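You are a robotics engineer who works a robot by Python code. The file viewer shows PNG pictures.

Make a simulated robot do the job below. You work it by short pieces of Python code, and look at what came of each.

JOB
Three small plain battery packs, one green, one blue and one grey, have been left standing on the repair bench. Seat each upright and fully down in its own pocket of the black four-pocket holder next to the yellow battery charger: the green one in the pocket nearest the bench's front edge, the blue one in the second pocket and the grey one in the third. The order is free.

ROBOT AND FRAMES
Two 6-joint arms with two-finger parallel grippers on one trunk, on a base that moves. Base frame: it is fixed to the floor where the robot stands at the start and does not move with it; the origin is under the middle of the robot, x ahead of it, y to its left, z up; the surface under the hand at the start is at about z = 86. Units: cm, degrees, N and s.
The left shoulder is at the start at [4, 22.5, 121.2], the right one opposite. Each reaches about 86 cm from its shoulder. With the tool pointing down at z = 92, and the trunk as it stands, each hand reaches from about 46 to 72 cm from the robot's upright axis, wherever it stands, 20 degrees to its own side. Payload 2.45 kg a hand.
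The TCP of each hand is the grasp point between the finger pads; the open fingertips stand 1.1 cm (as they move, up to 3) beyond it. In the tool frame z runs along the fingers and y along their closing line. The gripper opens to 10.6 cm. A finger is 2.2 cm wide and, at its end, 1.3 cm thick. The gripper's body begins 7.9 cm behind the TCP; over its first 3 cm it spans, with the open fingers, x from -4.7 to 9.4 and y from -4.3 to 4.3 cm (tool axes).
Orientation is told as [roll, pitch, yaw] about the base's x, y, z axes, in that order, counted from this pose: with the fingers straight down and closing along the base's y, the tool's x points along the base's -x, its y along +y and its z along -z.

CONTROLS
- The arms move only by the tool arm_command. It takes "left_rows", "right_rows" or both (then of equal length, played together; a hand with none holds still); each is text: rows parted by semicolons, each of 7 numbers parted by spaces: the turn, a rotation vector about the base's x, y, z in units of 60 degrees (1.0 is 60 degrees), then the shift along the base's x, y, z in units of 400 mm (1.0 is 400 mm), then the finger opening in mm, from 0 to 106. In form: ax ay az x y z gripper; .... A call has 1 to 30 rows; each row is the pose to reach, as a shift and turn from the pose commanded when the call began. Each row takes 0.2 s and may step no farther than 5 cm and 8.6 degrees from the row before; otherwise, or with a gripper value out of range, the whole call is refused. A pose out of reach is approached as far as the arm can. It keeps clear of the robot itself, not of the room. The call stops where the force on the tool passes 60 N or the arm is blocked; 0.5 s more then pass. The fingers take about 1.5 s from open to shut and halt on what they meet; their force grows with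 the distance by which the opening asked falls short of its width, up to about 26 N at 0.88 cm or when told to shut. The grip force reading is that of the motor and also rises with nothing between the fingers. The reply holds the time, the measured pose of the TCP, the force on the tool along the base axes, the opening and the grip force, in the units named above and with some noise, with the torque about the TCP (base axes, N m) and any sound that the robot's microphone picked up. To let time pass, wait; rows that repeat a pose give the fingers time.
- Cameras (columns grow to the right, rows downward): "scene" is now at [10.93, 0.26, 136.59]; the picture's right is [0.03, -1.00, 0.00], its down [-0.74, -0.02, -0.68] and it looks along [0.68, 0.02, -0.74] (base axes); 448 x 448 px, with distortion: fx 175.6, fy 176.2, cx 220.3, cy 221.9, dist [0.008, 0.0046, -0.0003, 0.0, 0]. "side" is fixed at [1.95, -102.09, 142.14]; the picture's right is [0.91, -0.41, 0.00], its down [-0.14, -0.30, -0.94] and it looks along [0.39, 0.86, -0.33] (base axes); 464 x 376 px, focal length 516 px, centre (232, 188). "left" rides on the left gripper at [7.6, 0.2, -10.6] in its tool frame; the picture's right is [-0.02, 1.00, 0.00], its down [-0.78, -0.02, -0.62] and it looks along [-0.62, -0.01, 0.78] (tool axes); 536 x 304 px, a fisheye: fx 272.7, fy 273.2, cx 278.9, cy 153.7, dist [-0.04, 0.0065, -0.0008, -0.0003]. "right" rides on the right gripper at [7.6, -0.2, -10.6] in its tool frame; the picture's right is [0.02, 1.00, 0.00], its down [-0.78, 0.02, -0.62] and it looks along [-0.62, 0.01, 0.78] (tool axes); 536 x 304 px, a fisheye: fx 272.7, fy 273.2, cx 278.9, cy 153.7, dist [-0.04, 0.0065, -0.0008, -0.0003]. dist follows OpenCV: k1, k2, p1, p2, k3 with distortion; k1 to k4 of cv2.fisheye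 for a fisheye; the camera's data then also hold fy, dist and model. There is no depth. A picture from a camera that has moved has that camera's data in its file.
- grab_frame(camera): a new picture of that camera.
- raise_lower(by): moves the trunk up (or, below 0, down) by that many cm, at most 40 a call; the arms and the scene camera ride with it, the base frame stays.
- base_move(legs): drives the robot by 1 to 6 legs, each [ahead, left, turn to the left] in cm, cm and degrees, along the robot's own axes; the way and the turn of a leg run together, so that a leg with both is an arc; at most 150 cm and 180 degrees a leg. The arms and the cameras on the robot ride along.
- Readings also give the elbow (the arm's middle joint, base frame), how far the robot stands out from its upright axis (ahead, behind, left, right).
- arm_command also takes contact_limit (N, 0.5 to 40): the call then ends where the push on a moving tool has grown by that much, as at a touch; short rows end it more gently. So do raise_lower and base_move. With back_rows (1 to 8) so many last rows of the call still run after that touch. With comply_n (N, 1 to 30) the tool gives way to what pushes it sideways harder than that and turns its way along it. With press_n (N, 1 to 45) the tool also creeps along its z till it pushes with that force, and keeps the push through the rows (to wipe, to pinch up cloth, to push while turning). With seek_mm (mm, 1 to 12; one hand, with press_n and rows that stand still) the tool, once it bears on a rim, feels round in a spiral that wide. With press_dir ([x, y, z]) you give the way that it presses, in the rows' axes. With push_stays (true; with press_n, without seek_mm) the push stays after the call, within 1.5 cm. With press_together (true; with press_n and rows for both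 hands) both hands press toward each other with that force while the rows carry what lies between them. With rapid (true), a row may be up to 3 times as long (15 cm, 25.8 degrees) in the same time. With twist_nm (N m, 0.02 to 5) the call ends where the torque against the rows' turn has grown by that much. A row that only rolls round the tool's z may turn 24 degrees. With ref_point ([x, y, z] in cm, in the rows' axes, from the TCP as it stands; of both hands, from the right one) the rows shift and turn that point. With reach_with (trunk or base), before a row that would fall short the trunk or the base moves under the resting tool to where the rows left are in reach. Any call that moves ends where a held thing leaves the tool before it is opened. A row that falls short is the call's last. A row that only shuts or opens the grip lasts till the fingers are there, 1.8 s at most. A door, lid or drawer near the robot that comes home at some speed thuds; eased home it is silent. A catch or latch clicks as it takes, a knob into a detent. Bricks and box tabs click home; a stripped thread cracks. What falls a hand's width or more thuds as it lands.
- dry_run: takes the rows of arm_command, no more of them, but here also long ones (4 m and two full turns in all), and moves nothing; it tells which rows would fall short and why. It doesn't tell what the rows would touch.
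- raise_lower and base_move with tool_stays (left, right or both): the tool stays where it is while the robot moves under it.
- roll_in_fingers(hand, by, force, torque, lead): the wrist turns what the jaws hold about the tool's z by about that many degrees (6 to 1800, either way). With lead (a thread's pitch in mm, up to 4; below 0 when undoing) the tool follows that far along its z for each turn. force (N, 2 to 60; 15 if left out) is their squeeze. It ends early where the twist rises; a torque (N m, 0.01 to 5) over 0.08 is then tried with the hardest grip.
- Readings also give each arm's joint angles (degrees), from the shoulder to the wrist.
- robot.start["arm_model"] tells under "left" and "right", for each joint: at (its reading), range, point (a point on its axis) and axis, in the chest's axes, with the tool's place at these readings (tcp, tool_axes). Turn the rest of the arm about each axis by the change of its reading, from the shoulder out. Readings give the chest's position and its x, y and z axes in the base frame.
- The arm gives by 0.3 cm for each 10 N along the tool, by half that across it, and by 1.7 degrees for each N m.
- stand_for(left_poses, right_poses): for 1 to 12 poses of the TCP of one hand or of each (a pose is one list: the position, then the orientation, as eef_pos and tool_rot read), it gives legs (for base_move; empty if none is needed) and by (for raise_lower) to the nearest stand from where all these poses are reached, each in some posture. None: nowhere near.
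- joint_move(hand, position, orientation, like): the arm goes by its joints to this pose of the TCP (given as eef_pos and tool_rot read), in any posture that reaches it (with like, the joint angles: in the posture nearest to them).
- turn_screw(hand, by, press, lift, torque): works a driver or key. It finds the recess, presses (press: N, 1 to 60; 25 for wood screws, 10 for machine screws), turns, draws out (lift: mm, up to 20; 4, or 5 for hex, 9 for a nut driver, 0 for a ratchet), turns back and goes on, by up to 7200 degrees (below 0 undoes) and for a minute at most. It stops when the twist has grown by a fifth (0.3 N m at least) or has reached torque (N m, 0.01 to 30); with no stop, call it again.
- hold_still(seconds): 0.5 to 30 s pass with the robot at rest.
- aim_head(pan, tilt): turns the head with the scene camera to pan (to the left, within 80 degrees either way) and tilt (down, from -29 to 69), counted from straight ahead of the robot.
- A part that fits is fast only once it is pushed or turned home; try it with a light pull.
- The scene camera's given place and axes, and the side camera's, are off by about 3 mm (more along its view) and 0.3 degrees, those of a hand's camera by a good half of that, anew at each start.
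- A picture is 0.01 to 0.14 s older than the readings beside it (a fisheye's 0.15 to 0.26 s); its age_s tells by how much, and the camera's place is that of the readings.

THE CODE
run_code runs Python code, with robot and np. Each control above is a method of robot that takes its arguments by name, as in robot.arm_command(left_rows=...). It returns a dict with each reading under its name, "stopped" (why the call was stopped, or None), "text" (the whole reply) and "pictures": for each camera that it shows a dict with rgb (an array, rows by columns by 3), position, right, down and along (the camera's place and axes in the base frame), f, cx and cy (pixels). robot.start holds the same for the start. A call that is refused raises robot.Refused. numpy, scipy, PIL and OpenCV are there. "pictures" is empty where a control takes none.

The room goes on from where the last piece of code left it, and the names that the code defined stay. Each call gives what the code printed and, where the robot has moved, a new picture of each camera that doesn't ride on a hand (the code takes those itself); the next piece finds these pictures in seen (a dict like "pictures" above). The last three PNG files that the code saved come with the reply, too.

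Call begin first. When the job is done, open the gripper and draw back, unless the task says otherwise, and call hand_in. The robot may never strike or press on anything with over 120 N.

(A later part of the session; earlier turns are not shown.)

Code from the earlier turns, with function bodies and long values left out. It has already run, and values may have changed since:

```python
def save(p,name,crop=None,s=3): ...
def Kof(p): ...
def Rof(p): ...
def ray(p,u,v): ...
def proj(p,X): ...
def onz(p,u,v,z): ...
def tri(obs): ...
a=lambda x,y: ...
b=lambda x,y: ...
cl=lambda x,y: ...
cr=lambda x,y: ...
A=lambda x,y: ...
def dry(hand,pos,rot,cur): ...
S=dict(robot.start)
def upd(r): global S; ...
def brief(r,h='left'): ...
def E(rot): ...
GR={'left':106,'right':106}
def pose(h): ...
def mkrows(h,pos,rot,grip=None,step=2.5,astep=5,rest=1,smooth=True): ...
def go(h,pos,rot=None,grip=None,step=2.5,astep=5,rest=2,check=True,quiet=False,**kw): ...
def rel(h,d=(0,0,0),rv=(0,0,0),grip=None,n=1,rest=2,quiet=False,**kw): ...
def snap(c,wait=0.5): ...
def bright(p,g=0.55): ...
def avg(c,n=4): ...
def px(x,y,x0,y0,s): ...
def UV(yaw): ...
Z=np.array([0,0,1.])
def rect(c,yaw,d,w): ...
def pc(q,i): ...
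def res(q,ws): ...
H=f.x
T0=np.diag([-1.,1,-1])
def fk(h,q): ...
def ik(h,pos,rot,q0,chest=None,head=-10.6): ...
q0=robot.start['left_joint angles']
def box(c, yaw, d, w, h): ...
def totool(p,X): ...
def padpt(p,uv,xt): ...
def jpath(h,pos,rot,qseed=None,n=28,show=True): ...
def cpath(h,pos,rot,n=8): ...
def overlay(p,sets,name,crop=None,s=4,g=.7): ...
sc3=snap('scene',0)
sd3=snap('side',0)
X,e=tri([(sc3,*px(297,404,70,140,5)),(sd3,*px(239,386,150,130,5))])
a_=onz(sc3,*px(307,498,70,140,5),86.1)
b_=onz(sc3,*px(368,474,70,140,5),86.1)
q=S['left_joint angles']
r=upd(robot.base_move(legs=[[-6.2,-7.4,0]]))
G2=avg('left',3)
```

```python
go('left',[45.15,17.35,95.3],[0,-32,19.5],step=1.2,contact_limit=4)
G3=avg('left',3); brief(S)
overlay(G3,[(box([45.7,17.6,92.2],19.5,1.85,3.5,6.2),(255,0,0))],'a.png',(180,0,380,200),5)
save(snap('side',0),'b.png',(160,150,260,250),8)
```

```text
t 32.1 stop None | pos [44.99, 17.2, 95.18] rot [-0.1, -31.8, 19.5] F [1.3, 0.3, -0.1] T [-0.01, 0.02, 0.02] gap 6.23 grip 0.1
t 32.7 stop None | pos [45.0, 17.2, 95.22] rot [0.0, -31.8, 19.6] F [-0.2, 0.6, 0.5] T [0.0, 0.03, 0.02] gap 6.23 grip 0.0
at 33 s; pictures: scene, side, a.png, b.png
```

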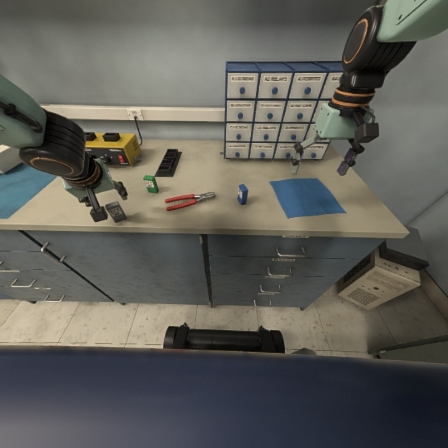

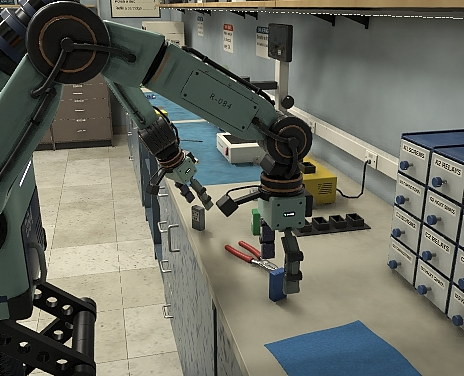

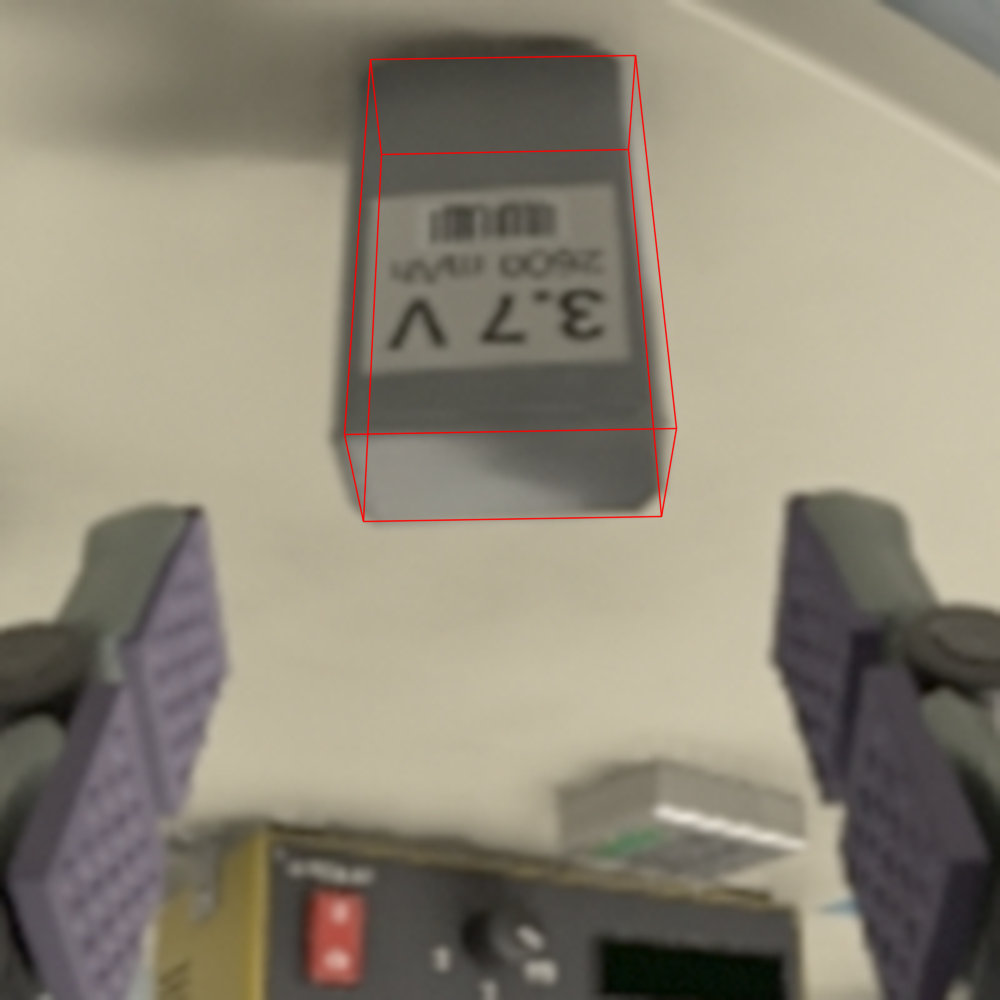

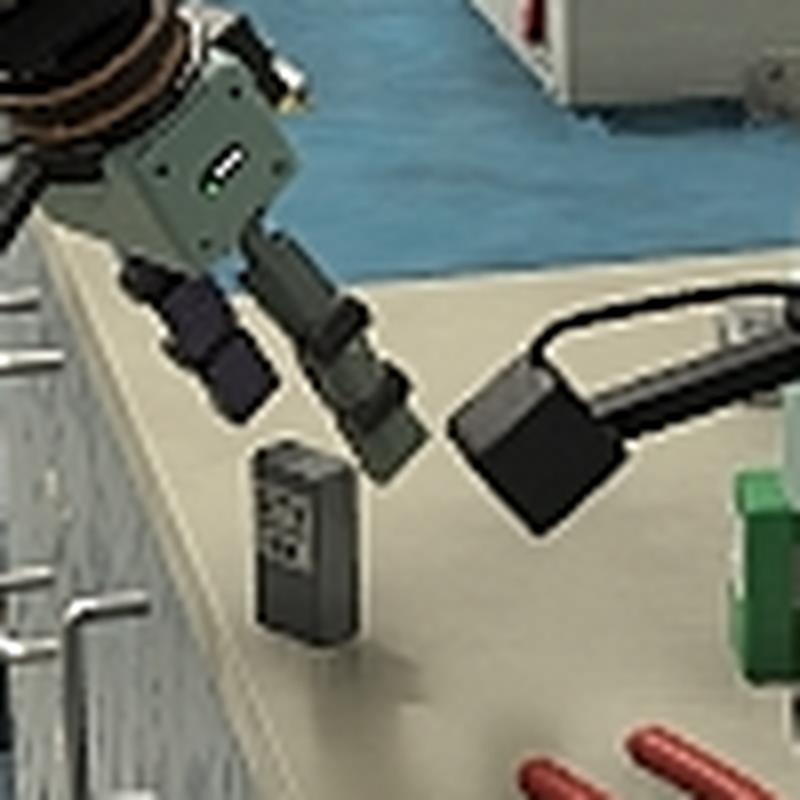

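```python
go('left',[45.27,17.24,91.8],[0,-32,20.2],step=1.0,contact_limit=3)
rel('left',grip=46,rest=1)
G4=avg('left',3); brief(S)
overlay(G4,[(box([45.74,17.48,92.2],20.2,1.85,3.5,6.2),(255,0,0))],'a.png',(180,0,380,200),5)
save(snap('side',0),'b.png',(160,150,260,250),8)
```

```text
t 34.9 stop None | pos [45.34, 17.29, 91.84] rot [0.1, -32.4, 20.1] F [-0.7, -0.1, 0.2] T [-0.01, -0.01, 0.0] gap 6.23 grip 0.1
t 35.6 stop None | pos [45.33, 17.3, 91.84] rot [0.1, -32.4, 20.1] F [-0.3, -0.1, -0.1] T [0.04, 0.0, -0.01] gap 4.63 grip 0.1
t 36.2 stop None | pos [45.33, 17.31, 91.84] rot [0.1, -32.4, 20.1] F [-0.4, -0.1, 0.1] T [0.0, -0.01, 0.01] gap 4.63 grip 0.1
at 36 s; pictures: scene, side, a.png, b.png
```

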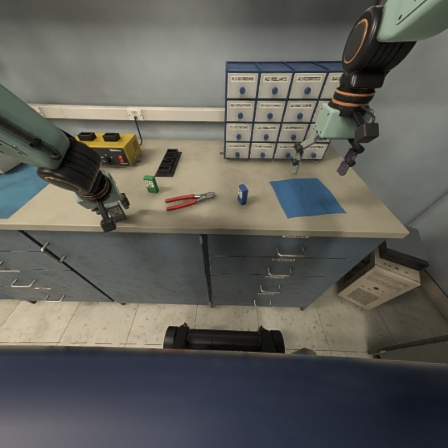

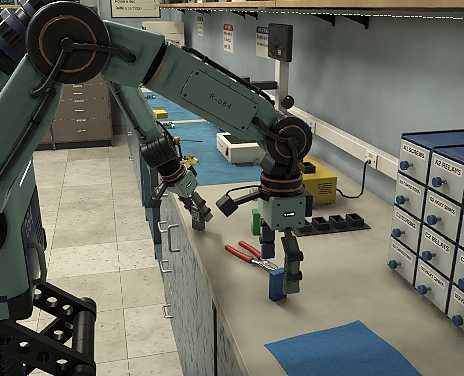

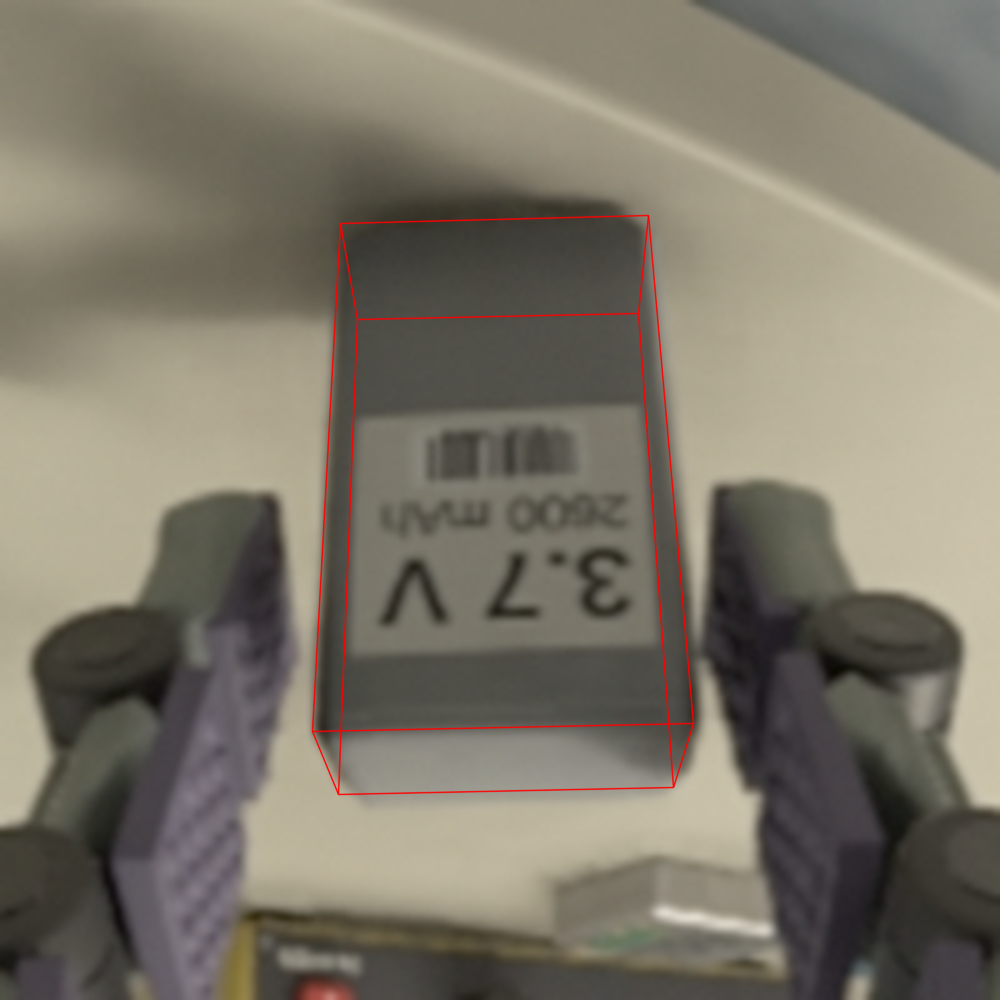

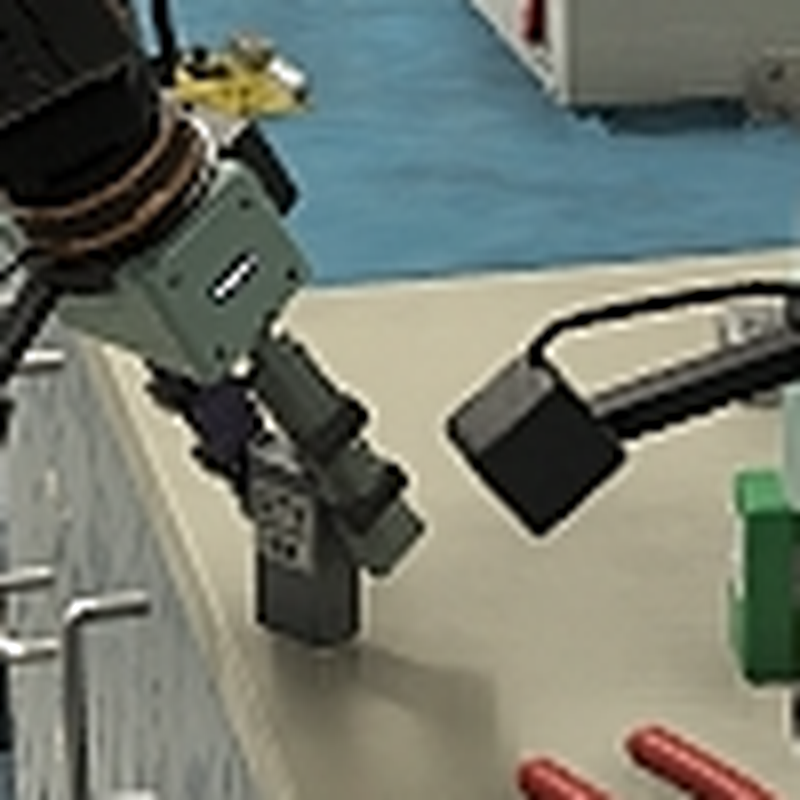

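```python
def squeeze(h,gs=(41,37,33,29,24,20,20,20)):
    GR[h]=gs[-1]
    r=upd(robot.arm_command(**{h+'_rows':'; '.join('0 0 0 0 0 0 %g'%g for g in gs)})); brief(r,h); return r
squeeze('left')
G5=avg('left',3)
BX=box([45.74,17.48,92.2],20.2,1.85,3.5,6.2)
BT=np.array([totool(G4,x) for x in BX])
def held(p,BT): return (E(p['rot']).as_matrix()@T0@BT.T).T+p['tcp']
overlay(G5,[(held(G5,BT),(255,0,0))],'a.png',(180,0,380,200),5)
rel('left',d=(0,0,3),n=4)
G6=avg('left',3); brief(S)
overlay(G6,[(held(G6,BT),(255,0,0))],'b.png',(180,0,380,200),5)
```

```text
t 38.1 stop None | pos [45.33, 17.3, 91.85] rot [0.2, -32.4, 20.0] F [-1.2, -0.7, 0.0] T [-0.01, -0.03, 0.01] gap 3.6 grip 24.2
t 39.9 stop None | pos [45.3, 17.28, 94.82] rot [0.2, -32.4, 20.0] F [0.4, -0.8, -0.4] T [0.02, -0.04, -0.03] gap 3.6 grip 25.1
t 40.4 stop None | pos [45.32, 17.28, 94.82] rot [0.2, -32.4, 20.0] F [0.0, -0.6, -0.8] T [0.01, -0.02, -0.02] gap 3.6 grip 24.5
at 40 s; pictures: scene, side, a.png, b.png
```

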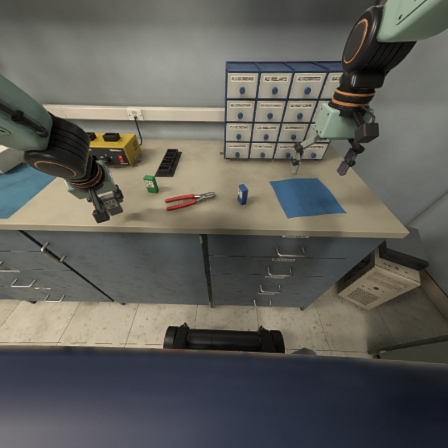

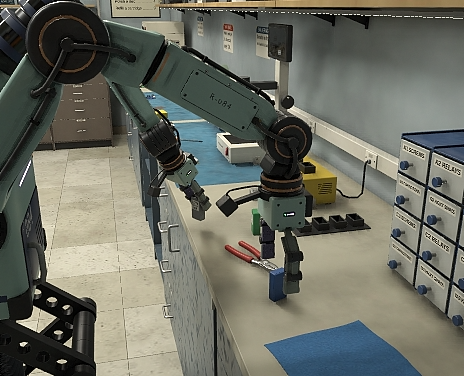

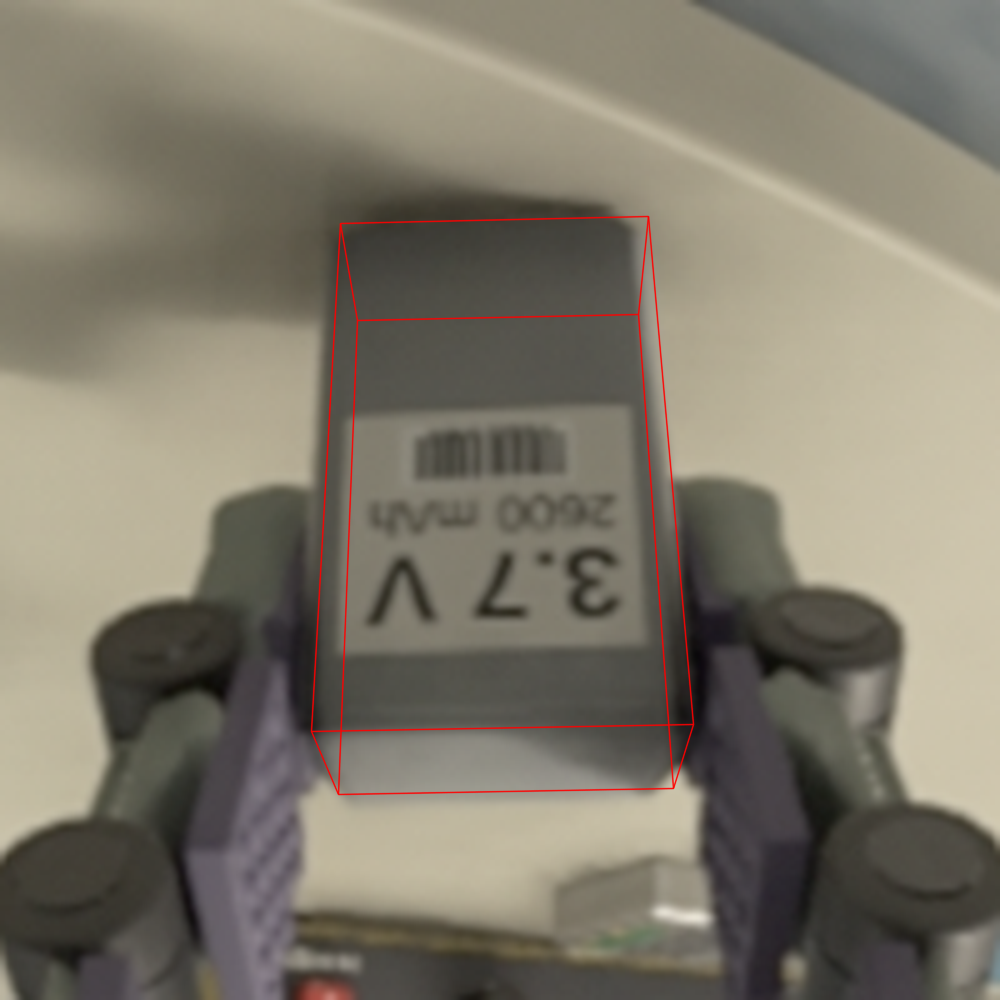

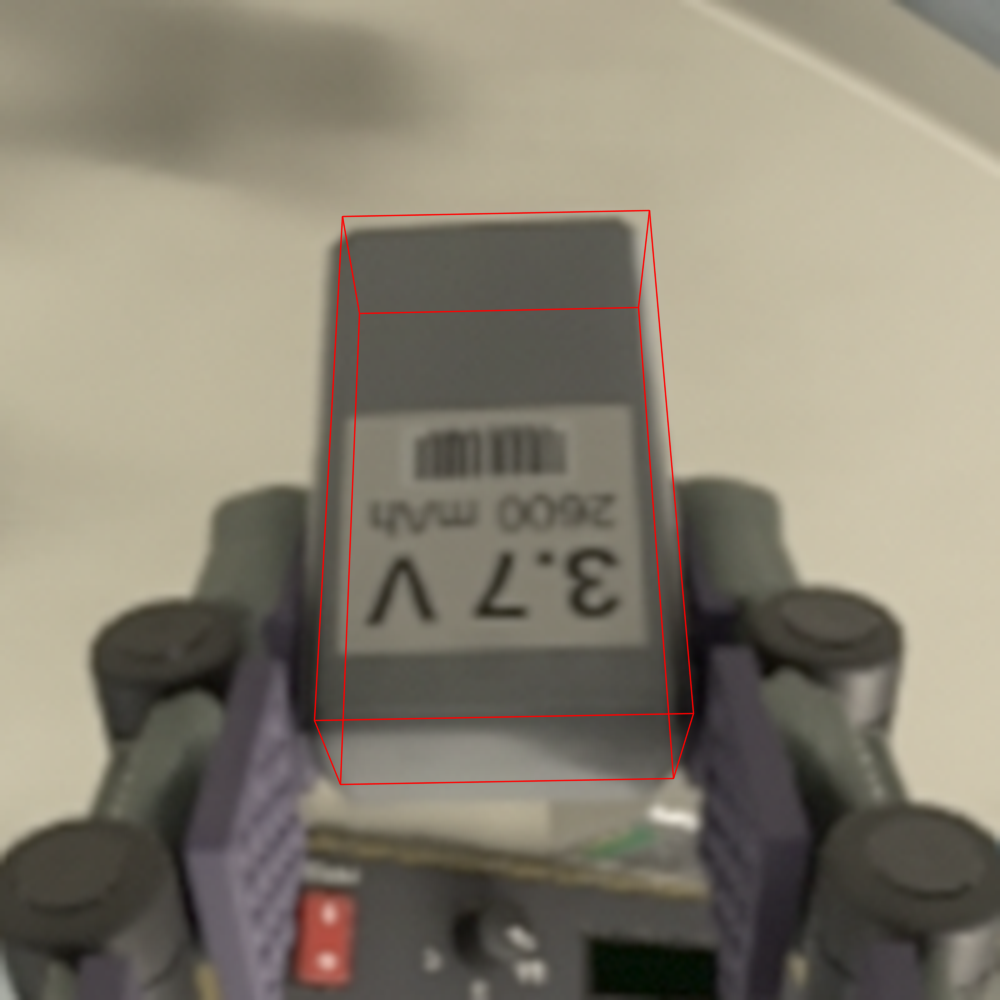

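```python
go('left',[45.8,17.3,99],[0,-32.4,20],step=1.5)
cpath('left',[54,14,103],[0,-20,0],5)
go('left',[54,14,103],[0,-20,0],step=1.5,astep=2.5)
r=upd(robot.base_move(legs=[[6.0,0,0]])); brief(r); print(r['robot x, y, heading'],r['chest position'])
x,y,_=r['robot x, y, heading']; print('u,v',x*.984-y*.177,x*.177+y*.984)
for z in (92.2,99): print(dry('left',[79.85,3.6,z],[0,-32.4,-10.2],S),ik('left',[79.85,3.6,z],[0,-32.4,-10.2],q0))
```

```text
t 41.9 stop None | pos [45.81, 17.24, 99.05] rot [-0.3, -32.1, 20.2] F [-0.1, 0.3, -0.7] T [-0.01, -0.03, 0.01] gap 3.6 grip 25.3
0.2 [160.93  15.05   0.   119.86 -66.93 -25.22  76.56] 0.0
0.4 [159.43  14.68   0.   114.4  -52.35 -26.15  58.31] 0.0
0.6 [157.5   14.14   0.   108.53 -39.22 -28.71  41.79] 0.0
0.8 [155.14  13.49   0.   102.22 -28.49 -32.67  27.9 ] 0.0
1.0 [152.36  12.78   0.    95.39 -20.18 -37.7   16.61] 0.0
t 44.8 stop None | pos [53.9, 14.0, 102.99] rot [0.0, -20.4, 0.1] F [0.0, 0.3, -1.3] T [0.03, 0.01, 0.01] gap 3.6 grip 24.5
t 47.0 stop None | pos [59.57, 12.93, 103.01] rot [0.2, -20.1, 0.1] F [-1.1, 0.2, -0.1] T [0.02, -0.06, -0.02] gap 3.6 grip 25.1
[-1.67, -7.0, -10.5] [-1.83, -7.25, 111.34]
u,v -0.40428 -7.18359
every row is in reach (array([106.85,   2.97,   0.  ,  35.75,   0.93, -38.72,  -3.25]), 0.0)
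every row is in reach (array([111.87,   2.94,   0.  ,  33.33,   0.45, -46.14,  -2.87]), 0.0)
at 47 s; pictures: scene, side
```

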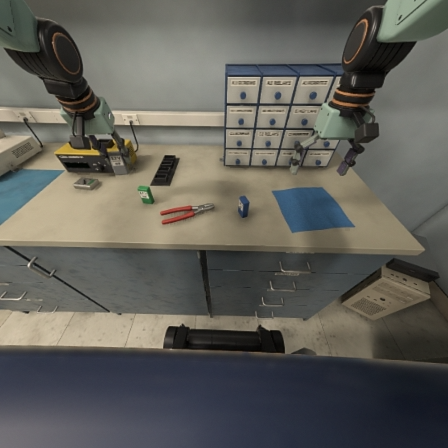

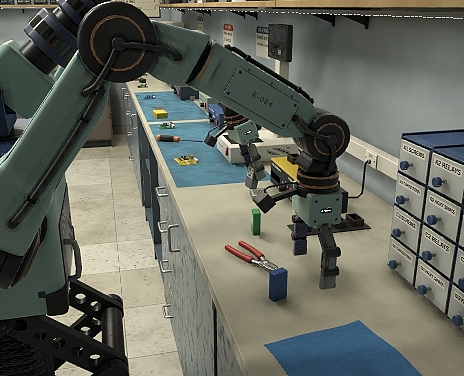

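```python
go('right',[47,-36,110],[0,0,-10.5])
go('left',[70,5.4,102],[0,-27,-10.2],step=1.5,astep=2.5)
go('left',[79.8,3.6,98],[0,-32.4,-10.2],step=1.2,astep=2.5)
G7=avg('left',3); brief(S)
BT[:,1]-=0.1
def pockets(H): return [(rect(pc(H,i),H[3],H[5],H[6]),(0,255,0)) for i in range(4)]
overlay(G7,[(held(G7,BT),(255,0,0))]+pockets(H),'a.png',(200,0,360,170),6,.55)
save(snap('side',0),'b.png',(270,140,390,250),8)
```

```text
t 48.9 stop None | pos [47.11, -35.89, 109.83] rot [0.0, -0.1, -10.4] F [-0.1, 0.4, -0.3] T [0.0, -0.05, 0.03] gap 10.58 grip 0.0
t 51.6 stop None | pos [69.93, 5.43, 101.94] rot [-0.3, -27.1, -10.0] F [0.3, -0.4, -0.7] T [0.06, 0.0, 0.0] gap 3.6 grip 24.5
t 54.3 stop None | pos [79.97, 3.42, 98.17] rot [0.3, -32.6, -10.4] F [-1.0, -1.4, -1.1] T [-0.01, 0.04, 0.0] gap 3.6 grip 24.7
t 54.8 stop None | pos [79.98, 3.44, 98.13] rot [0.3, -32.5, -10.5] F [-0.4, -0.4, 0.0] T [0.01, -0.02, 0.0] gap 3.6 grip 24.8
at 55 s; pictures: scene, side, a.png, b.png
```

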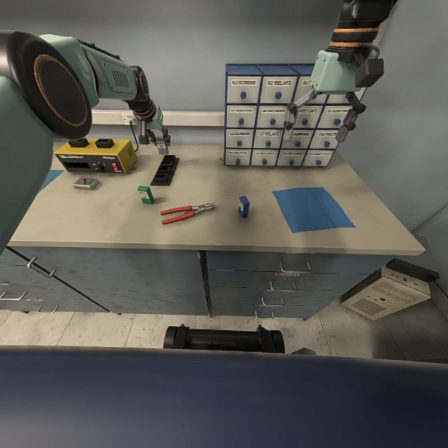

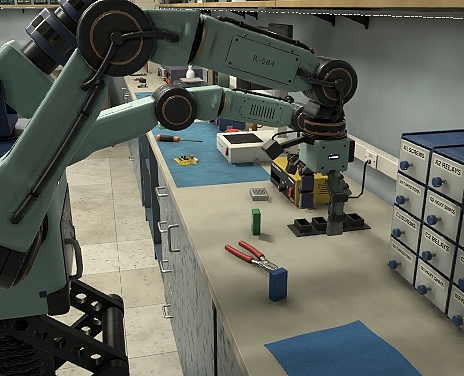

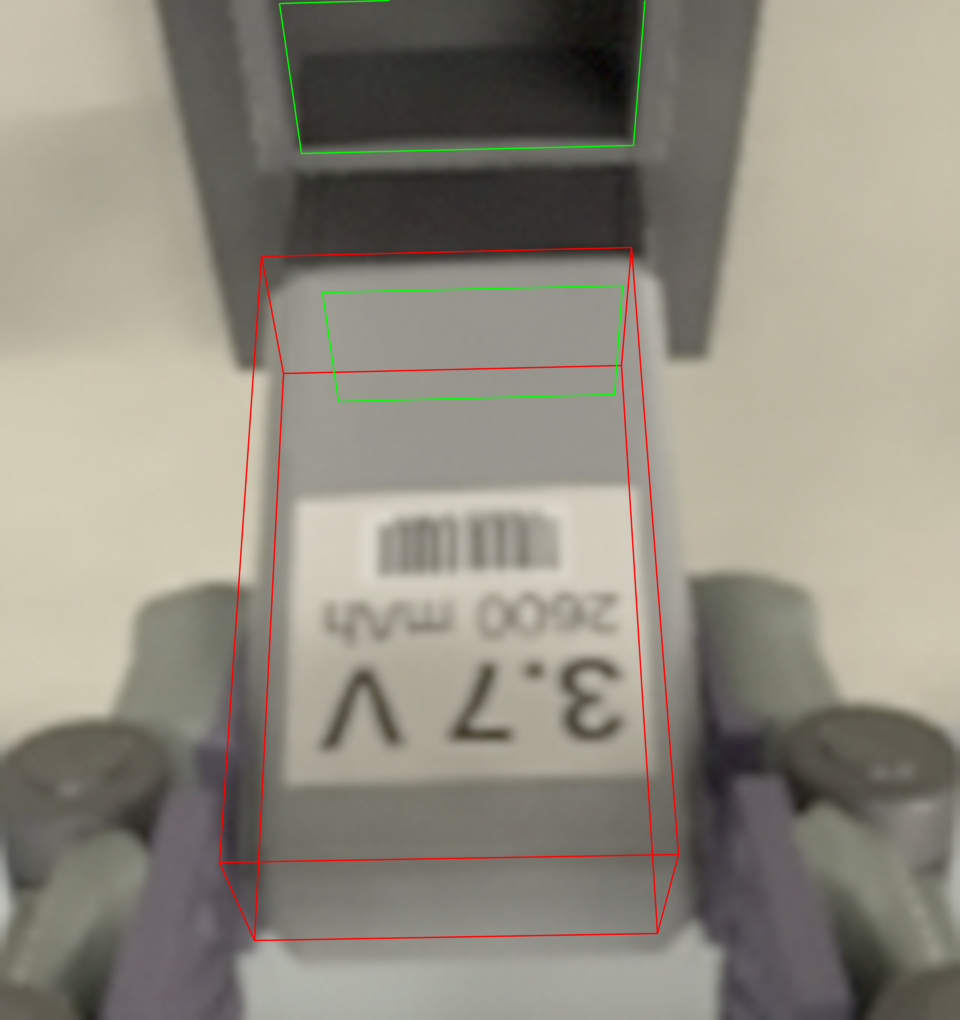

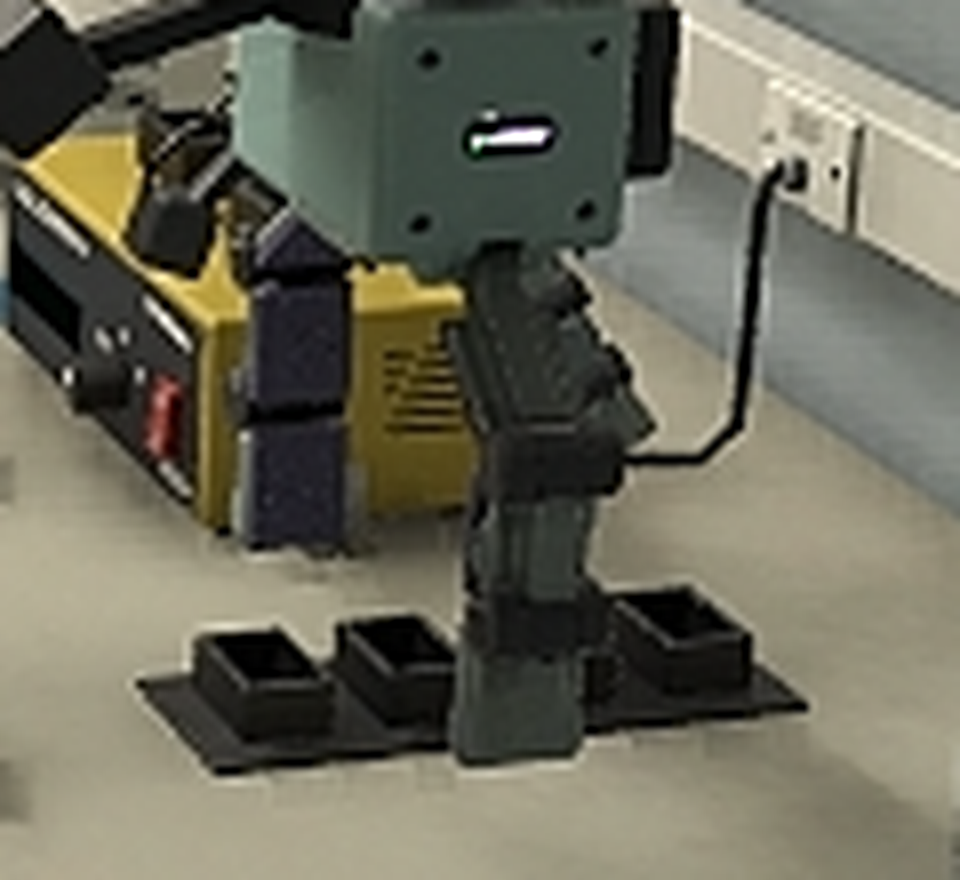

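```python
go('right',[50,-22,112],[0,0,-10.5])
def tocam(p,X): return (np.array(X)-p['position'])@Rof(p).T
def fromcam(p,C): return C@np.linalg.inv(Rof(p).T)+p['position']
u_,v_=UV(20.2)
BC=tocam(G4,box(np.array([45.74,17.48,92.2])-0.1*v_+0.05*u_,20.2,1.95,3.6,6.2))
go('left',[79.85,3.55,96],[0,-32.4,-10.2],step=1.0,contact_limit=3)
G7=avg('left',4); brief(S)
overlay(G7,[(fromcam(G7,BC),(255,0,0))]+pockets(H),'a.png',(200,0,360,170),6,.55)
save(snap('side',0),'b.png',(270,140,390,250),8)
def report(p,BC,H,i):
    B=fromcam(p,BC); u,v=UV(H[3]); c=B[4:].mean(0)-pc(H,i); up=B[:4].mean(0)-B[4:].mean(0); up/=np.linalg.norm(up); w=B[1]-B[0]
    print('bottom du %.2f dv %.2f dz %.2f | tilt u %.1f v %.1f | yaw %.1f'%(c@u,c@v,c[2],np.degrees(up@u),np.degrees(up@v),np.degrees(np.arctan2(-w@u,w@v))))
report(G7,BC,H,2)
```

```text
DRY: right hand would fall short: row 5, 6, 7, 8, 9, 10 (row 5: the arm would meet the robot's body; short by 1.4 cm and 0.0 degrees; no clear posture reaches the last pose from here; it does with the base 0.0 cm ahead and 10.0 to the left; it does with the tool turned by [12.0, 8.0, 0.0] degrees about the base axes; with reach_with the robot looks for a place from which the rows are in reach)
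Traceback (most recent call last):
  File "code25", line 2, in <module>
    go('right',[50,-22,112],[0,0,-10.5])
    ~~^^^^^^^^^^^^^^^^^^^^^^^^^^^^^^^^^^
  File "code7", line 20, in go
    print('DRY:',t); raise RuntimeError('not in reach')
                     ^^^^^^^^^^^^^^^^^^^^^^^^^^^^^^^^^^
RuntimeError: not in reach
at 55 s; pictures: scene, side
```

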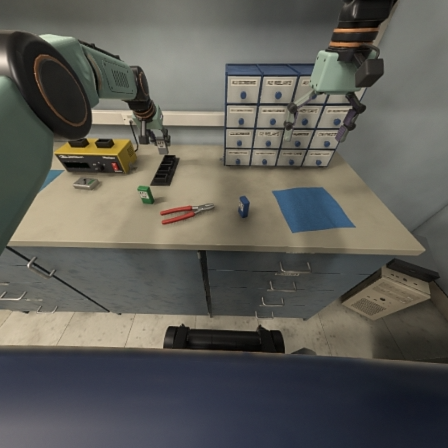

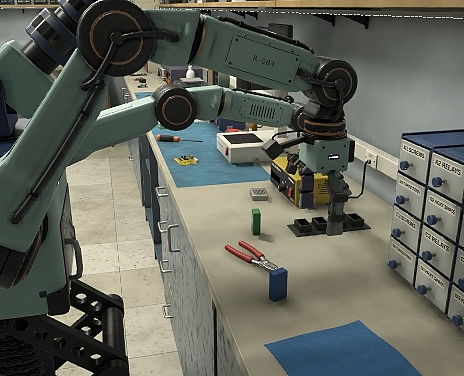

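```python
go('right',[38,-36,104],[0,0,-10.5])
def tocam(p,X): return (np.array(X)-p['position'])@Rof(p).T
def fromcam(p,C): return C@np.linalg.inv(Rof(p).T)+p['position']
u_,v_=UV(20.2)
BC=tocam(G4,box(np.array([45.74,17.48,92.2])-0.1*v_+0.05*u_,20.2,1.95,3.6,6.2))
go('left',[79.85,3.55,96],[0,-32.4,-10.2],step=1.0,contact_limit=3)
G7=avg('left',4); brief(S)
overlay(G7,[(fromcam(G7,BC),(255,0,0))]+pockets(H),'a.png',(200,0,360,170),6,.55)
save(snap('side',0),'b.png',(270,140,390,250),8)
def report(p,BC,H,i):
    B=fromcam(p,BC); u,v=UV(H[3]); c=B[4:].mean(0)-pc(H,i); up=B[:4].mean(0)-B[4:].mean(0); up/=np.linalg.norm(up); w=B[1]-B[0]
    print('bottom du %.2f dv %.2f dz %.2f | tilt u %.1f v %.1f | yaw %.1f'%(c@u,c@v,c[2],np.degrees(up@u),np.degrees(up@v),np.degrees(np.arctan2(-w@u,w@v))))
report(G7,BC,H,2)
```

```text
t 56.6 stop None | pos [37.96, -35.91, 103.95] rot [0.0, 0.4, -10.6] F [-0.6, 0.5, -0.5] T [0.01, 0.0, 0.02] gap 10.58 grip 0.0
t 58.2 stop None | pos [79.86, 3.69, 95.93] rot [0.2, -32.5, -10.5] F [-0.3, -0.1, -0.9] T [-0.01, -0.01, -0.01] gap 3.6 grip 25.1
t 58.8 stop None | pos [79.86, 3.7, 95.93] rot [0.2, -32.5, -10.5] F [-0.8, -0.9, -0.2] T [0.02, -0.02, 0.0] gap 3.6 grip 25.4
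bottom du -0.10 dv -0.02 dz 1.61 | tilt u -0.1 v -0.1 | yaw 0.1
at 59 s; pictures: scene, side, a.png, b.png
```

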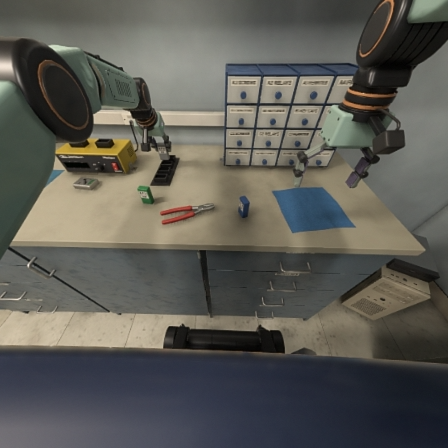

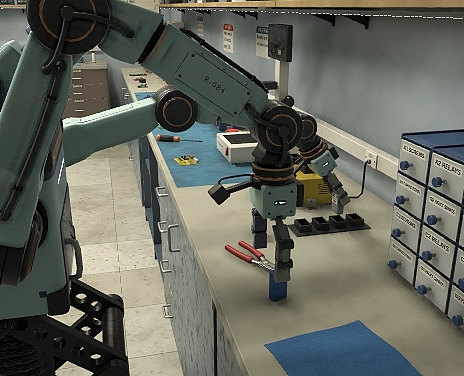

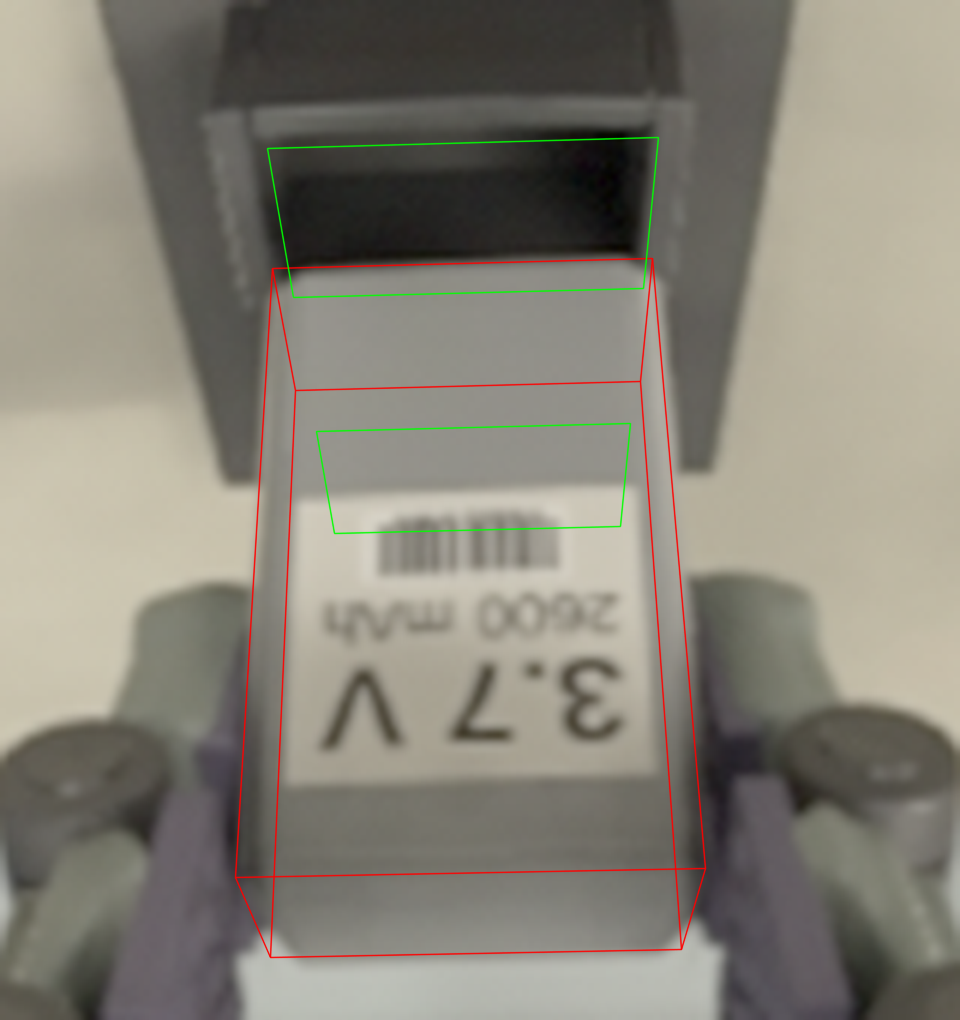

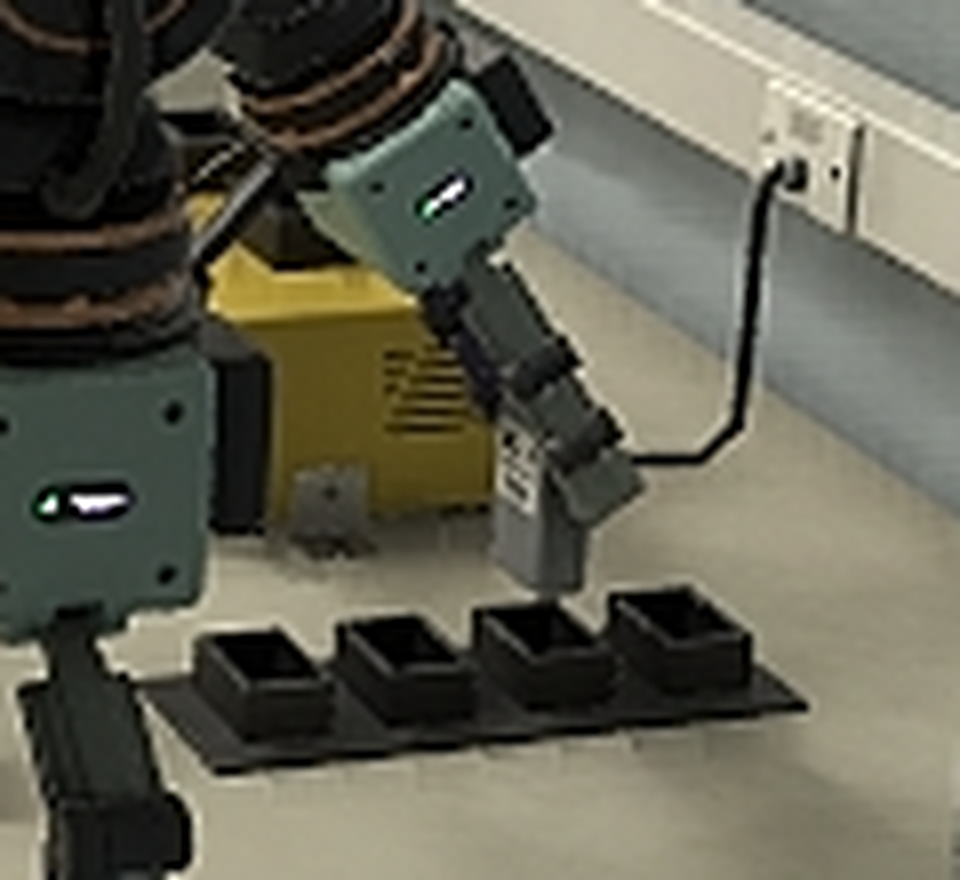

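```python
U,V=UV(H[3])
rel('left',d=U*0.17-V*0.08-Z*1.2,n=3,contact_limit=3)
G8=avg('left',4); brief(S); report(G8,BC,H,2)
overlay(G8,[(fromcam(G8,BC),(255,0,0))]+pockets(H),'a.png',(200,0,360,170),6,.55)
s8=avg('side',4)
save(bright(s8,.65),'b.png',(315,185,365,240),16)
overlay(s8,[(fromcam(G8,BC),(255,0,0))]+pockets(H),'c.png',(315,185,365,240),16,.65)
```

```text
t 60.0 stop None | pos [79.85, 3.4, 94.86] rot [0.3, -32.5, -10.5] F [0.2, -0.7, -1.3] T [0.01, -0.05, 0.01] gap 3.6 grip 24.4
t 60.5 stop None | pos [79.85, 3.42, 94.82] rot [0.3, -32.5, -10.5] F [-0.6, -0.7, -0.9] T [0.0, -0.04, -0.01] gap 3.6 grip 24.5
bottom du 0.08 dv -0.07 dz 0.36 | tilt u -0.1 v -0.2 | yaw 0.1
at 61 s; pictures: scene, side, a.png, b.png, c.png
```

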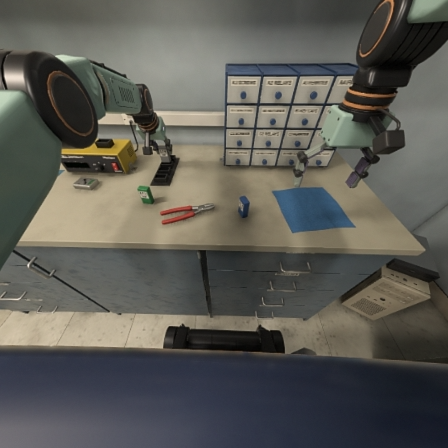

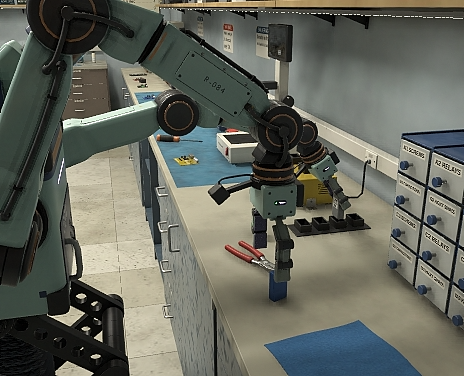

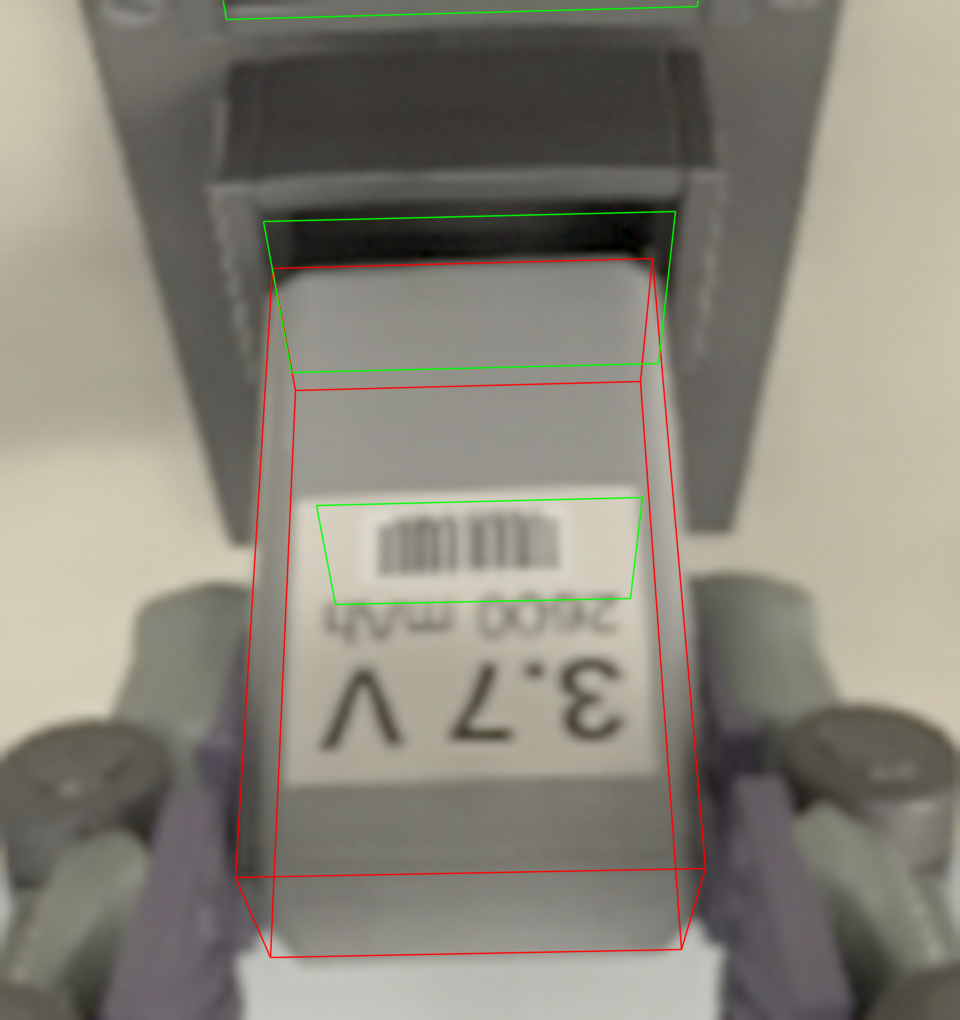

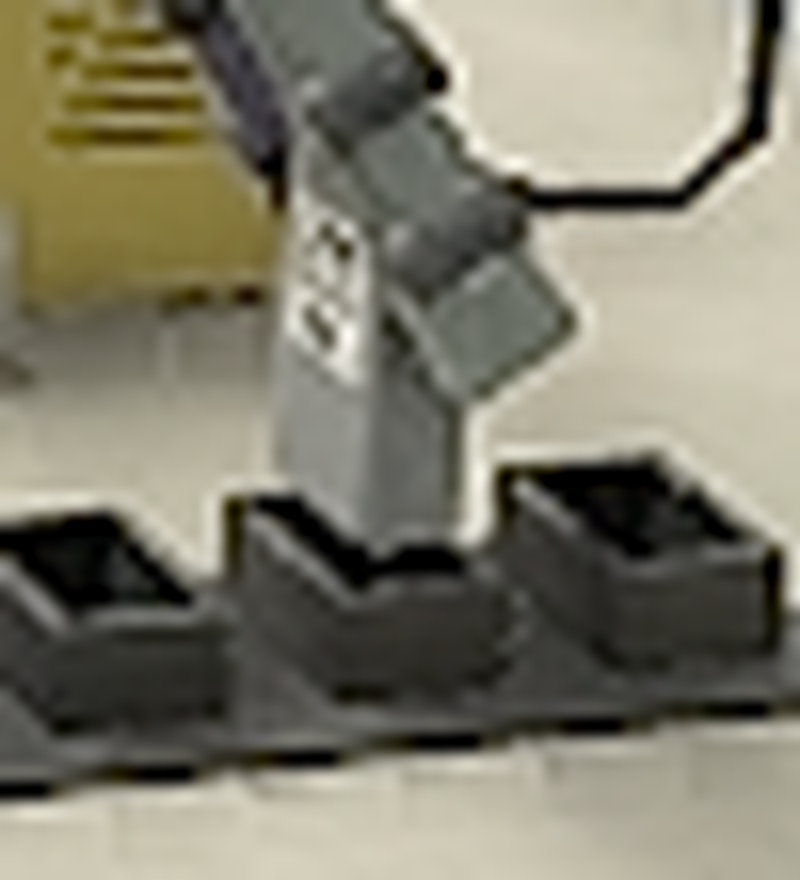

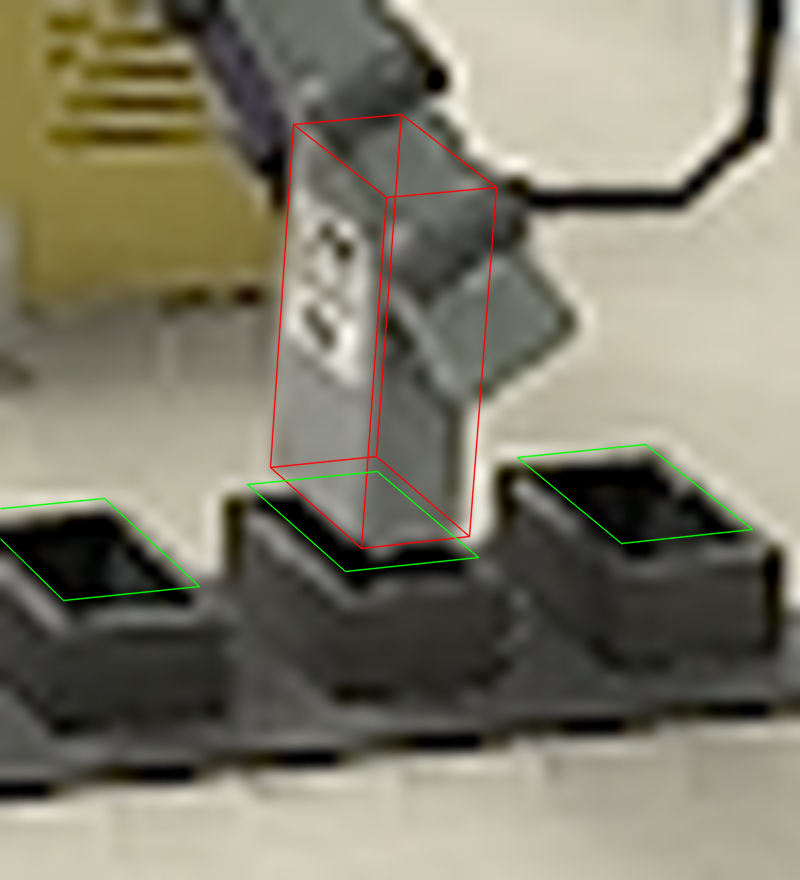

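```python
r=rel('left',d=-Z*3.0,n=20,rest=1,contact_limit=4)
G9=avg('left',4); brief(S); print(S['left_mean force']); report(G9,BC,H,2)
overlay(G9,[(fromcam(G9,BC),(255,0,0))]+pockets(H),'a.png',(200,0,360,170),6,.55)
s9=avg('side',3)
save(bright(s9,.65),'b.png',(315,185,365,240),16)
```

```text
t 65.5 stop stopped in row 20 (left hand): the force on the tool changed by as much as was asked; the commanded pose now lies on the row's line, as far along as the tool got | pos [79.91, 3.51, 92.26] rot [0.2, -32.5, -10.5] F [0.5, 0.4, 0.8] T [-0.02, 0.0, -0.03] gap 3.6 grip 25.2
t 66.0 stop None | pos [79.9, 3.51, 92.26] rot [0.2, -32.5, -10.5] F [0.1, 0.7, 0.6] T [0.0, 0.04, 0.0] gap 3.6 grip 24.3
[0.04, 0.35, 0.27]
bottom du 0.07 dv -0.14 dz -2.08 | tilt u -0.1 v -0.0 | yaw 0.2
at 67 s; pictures: scene, side, a.png, b.png
```

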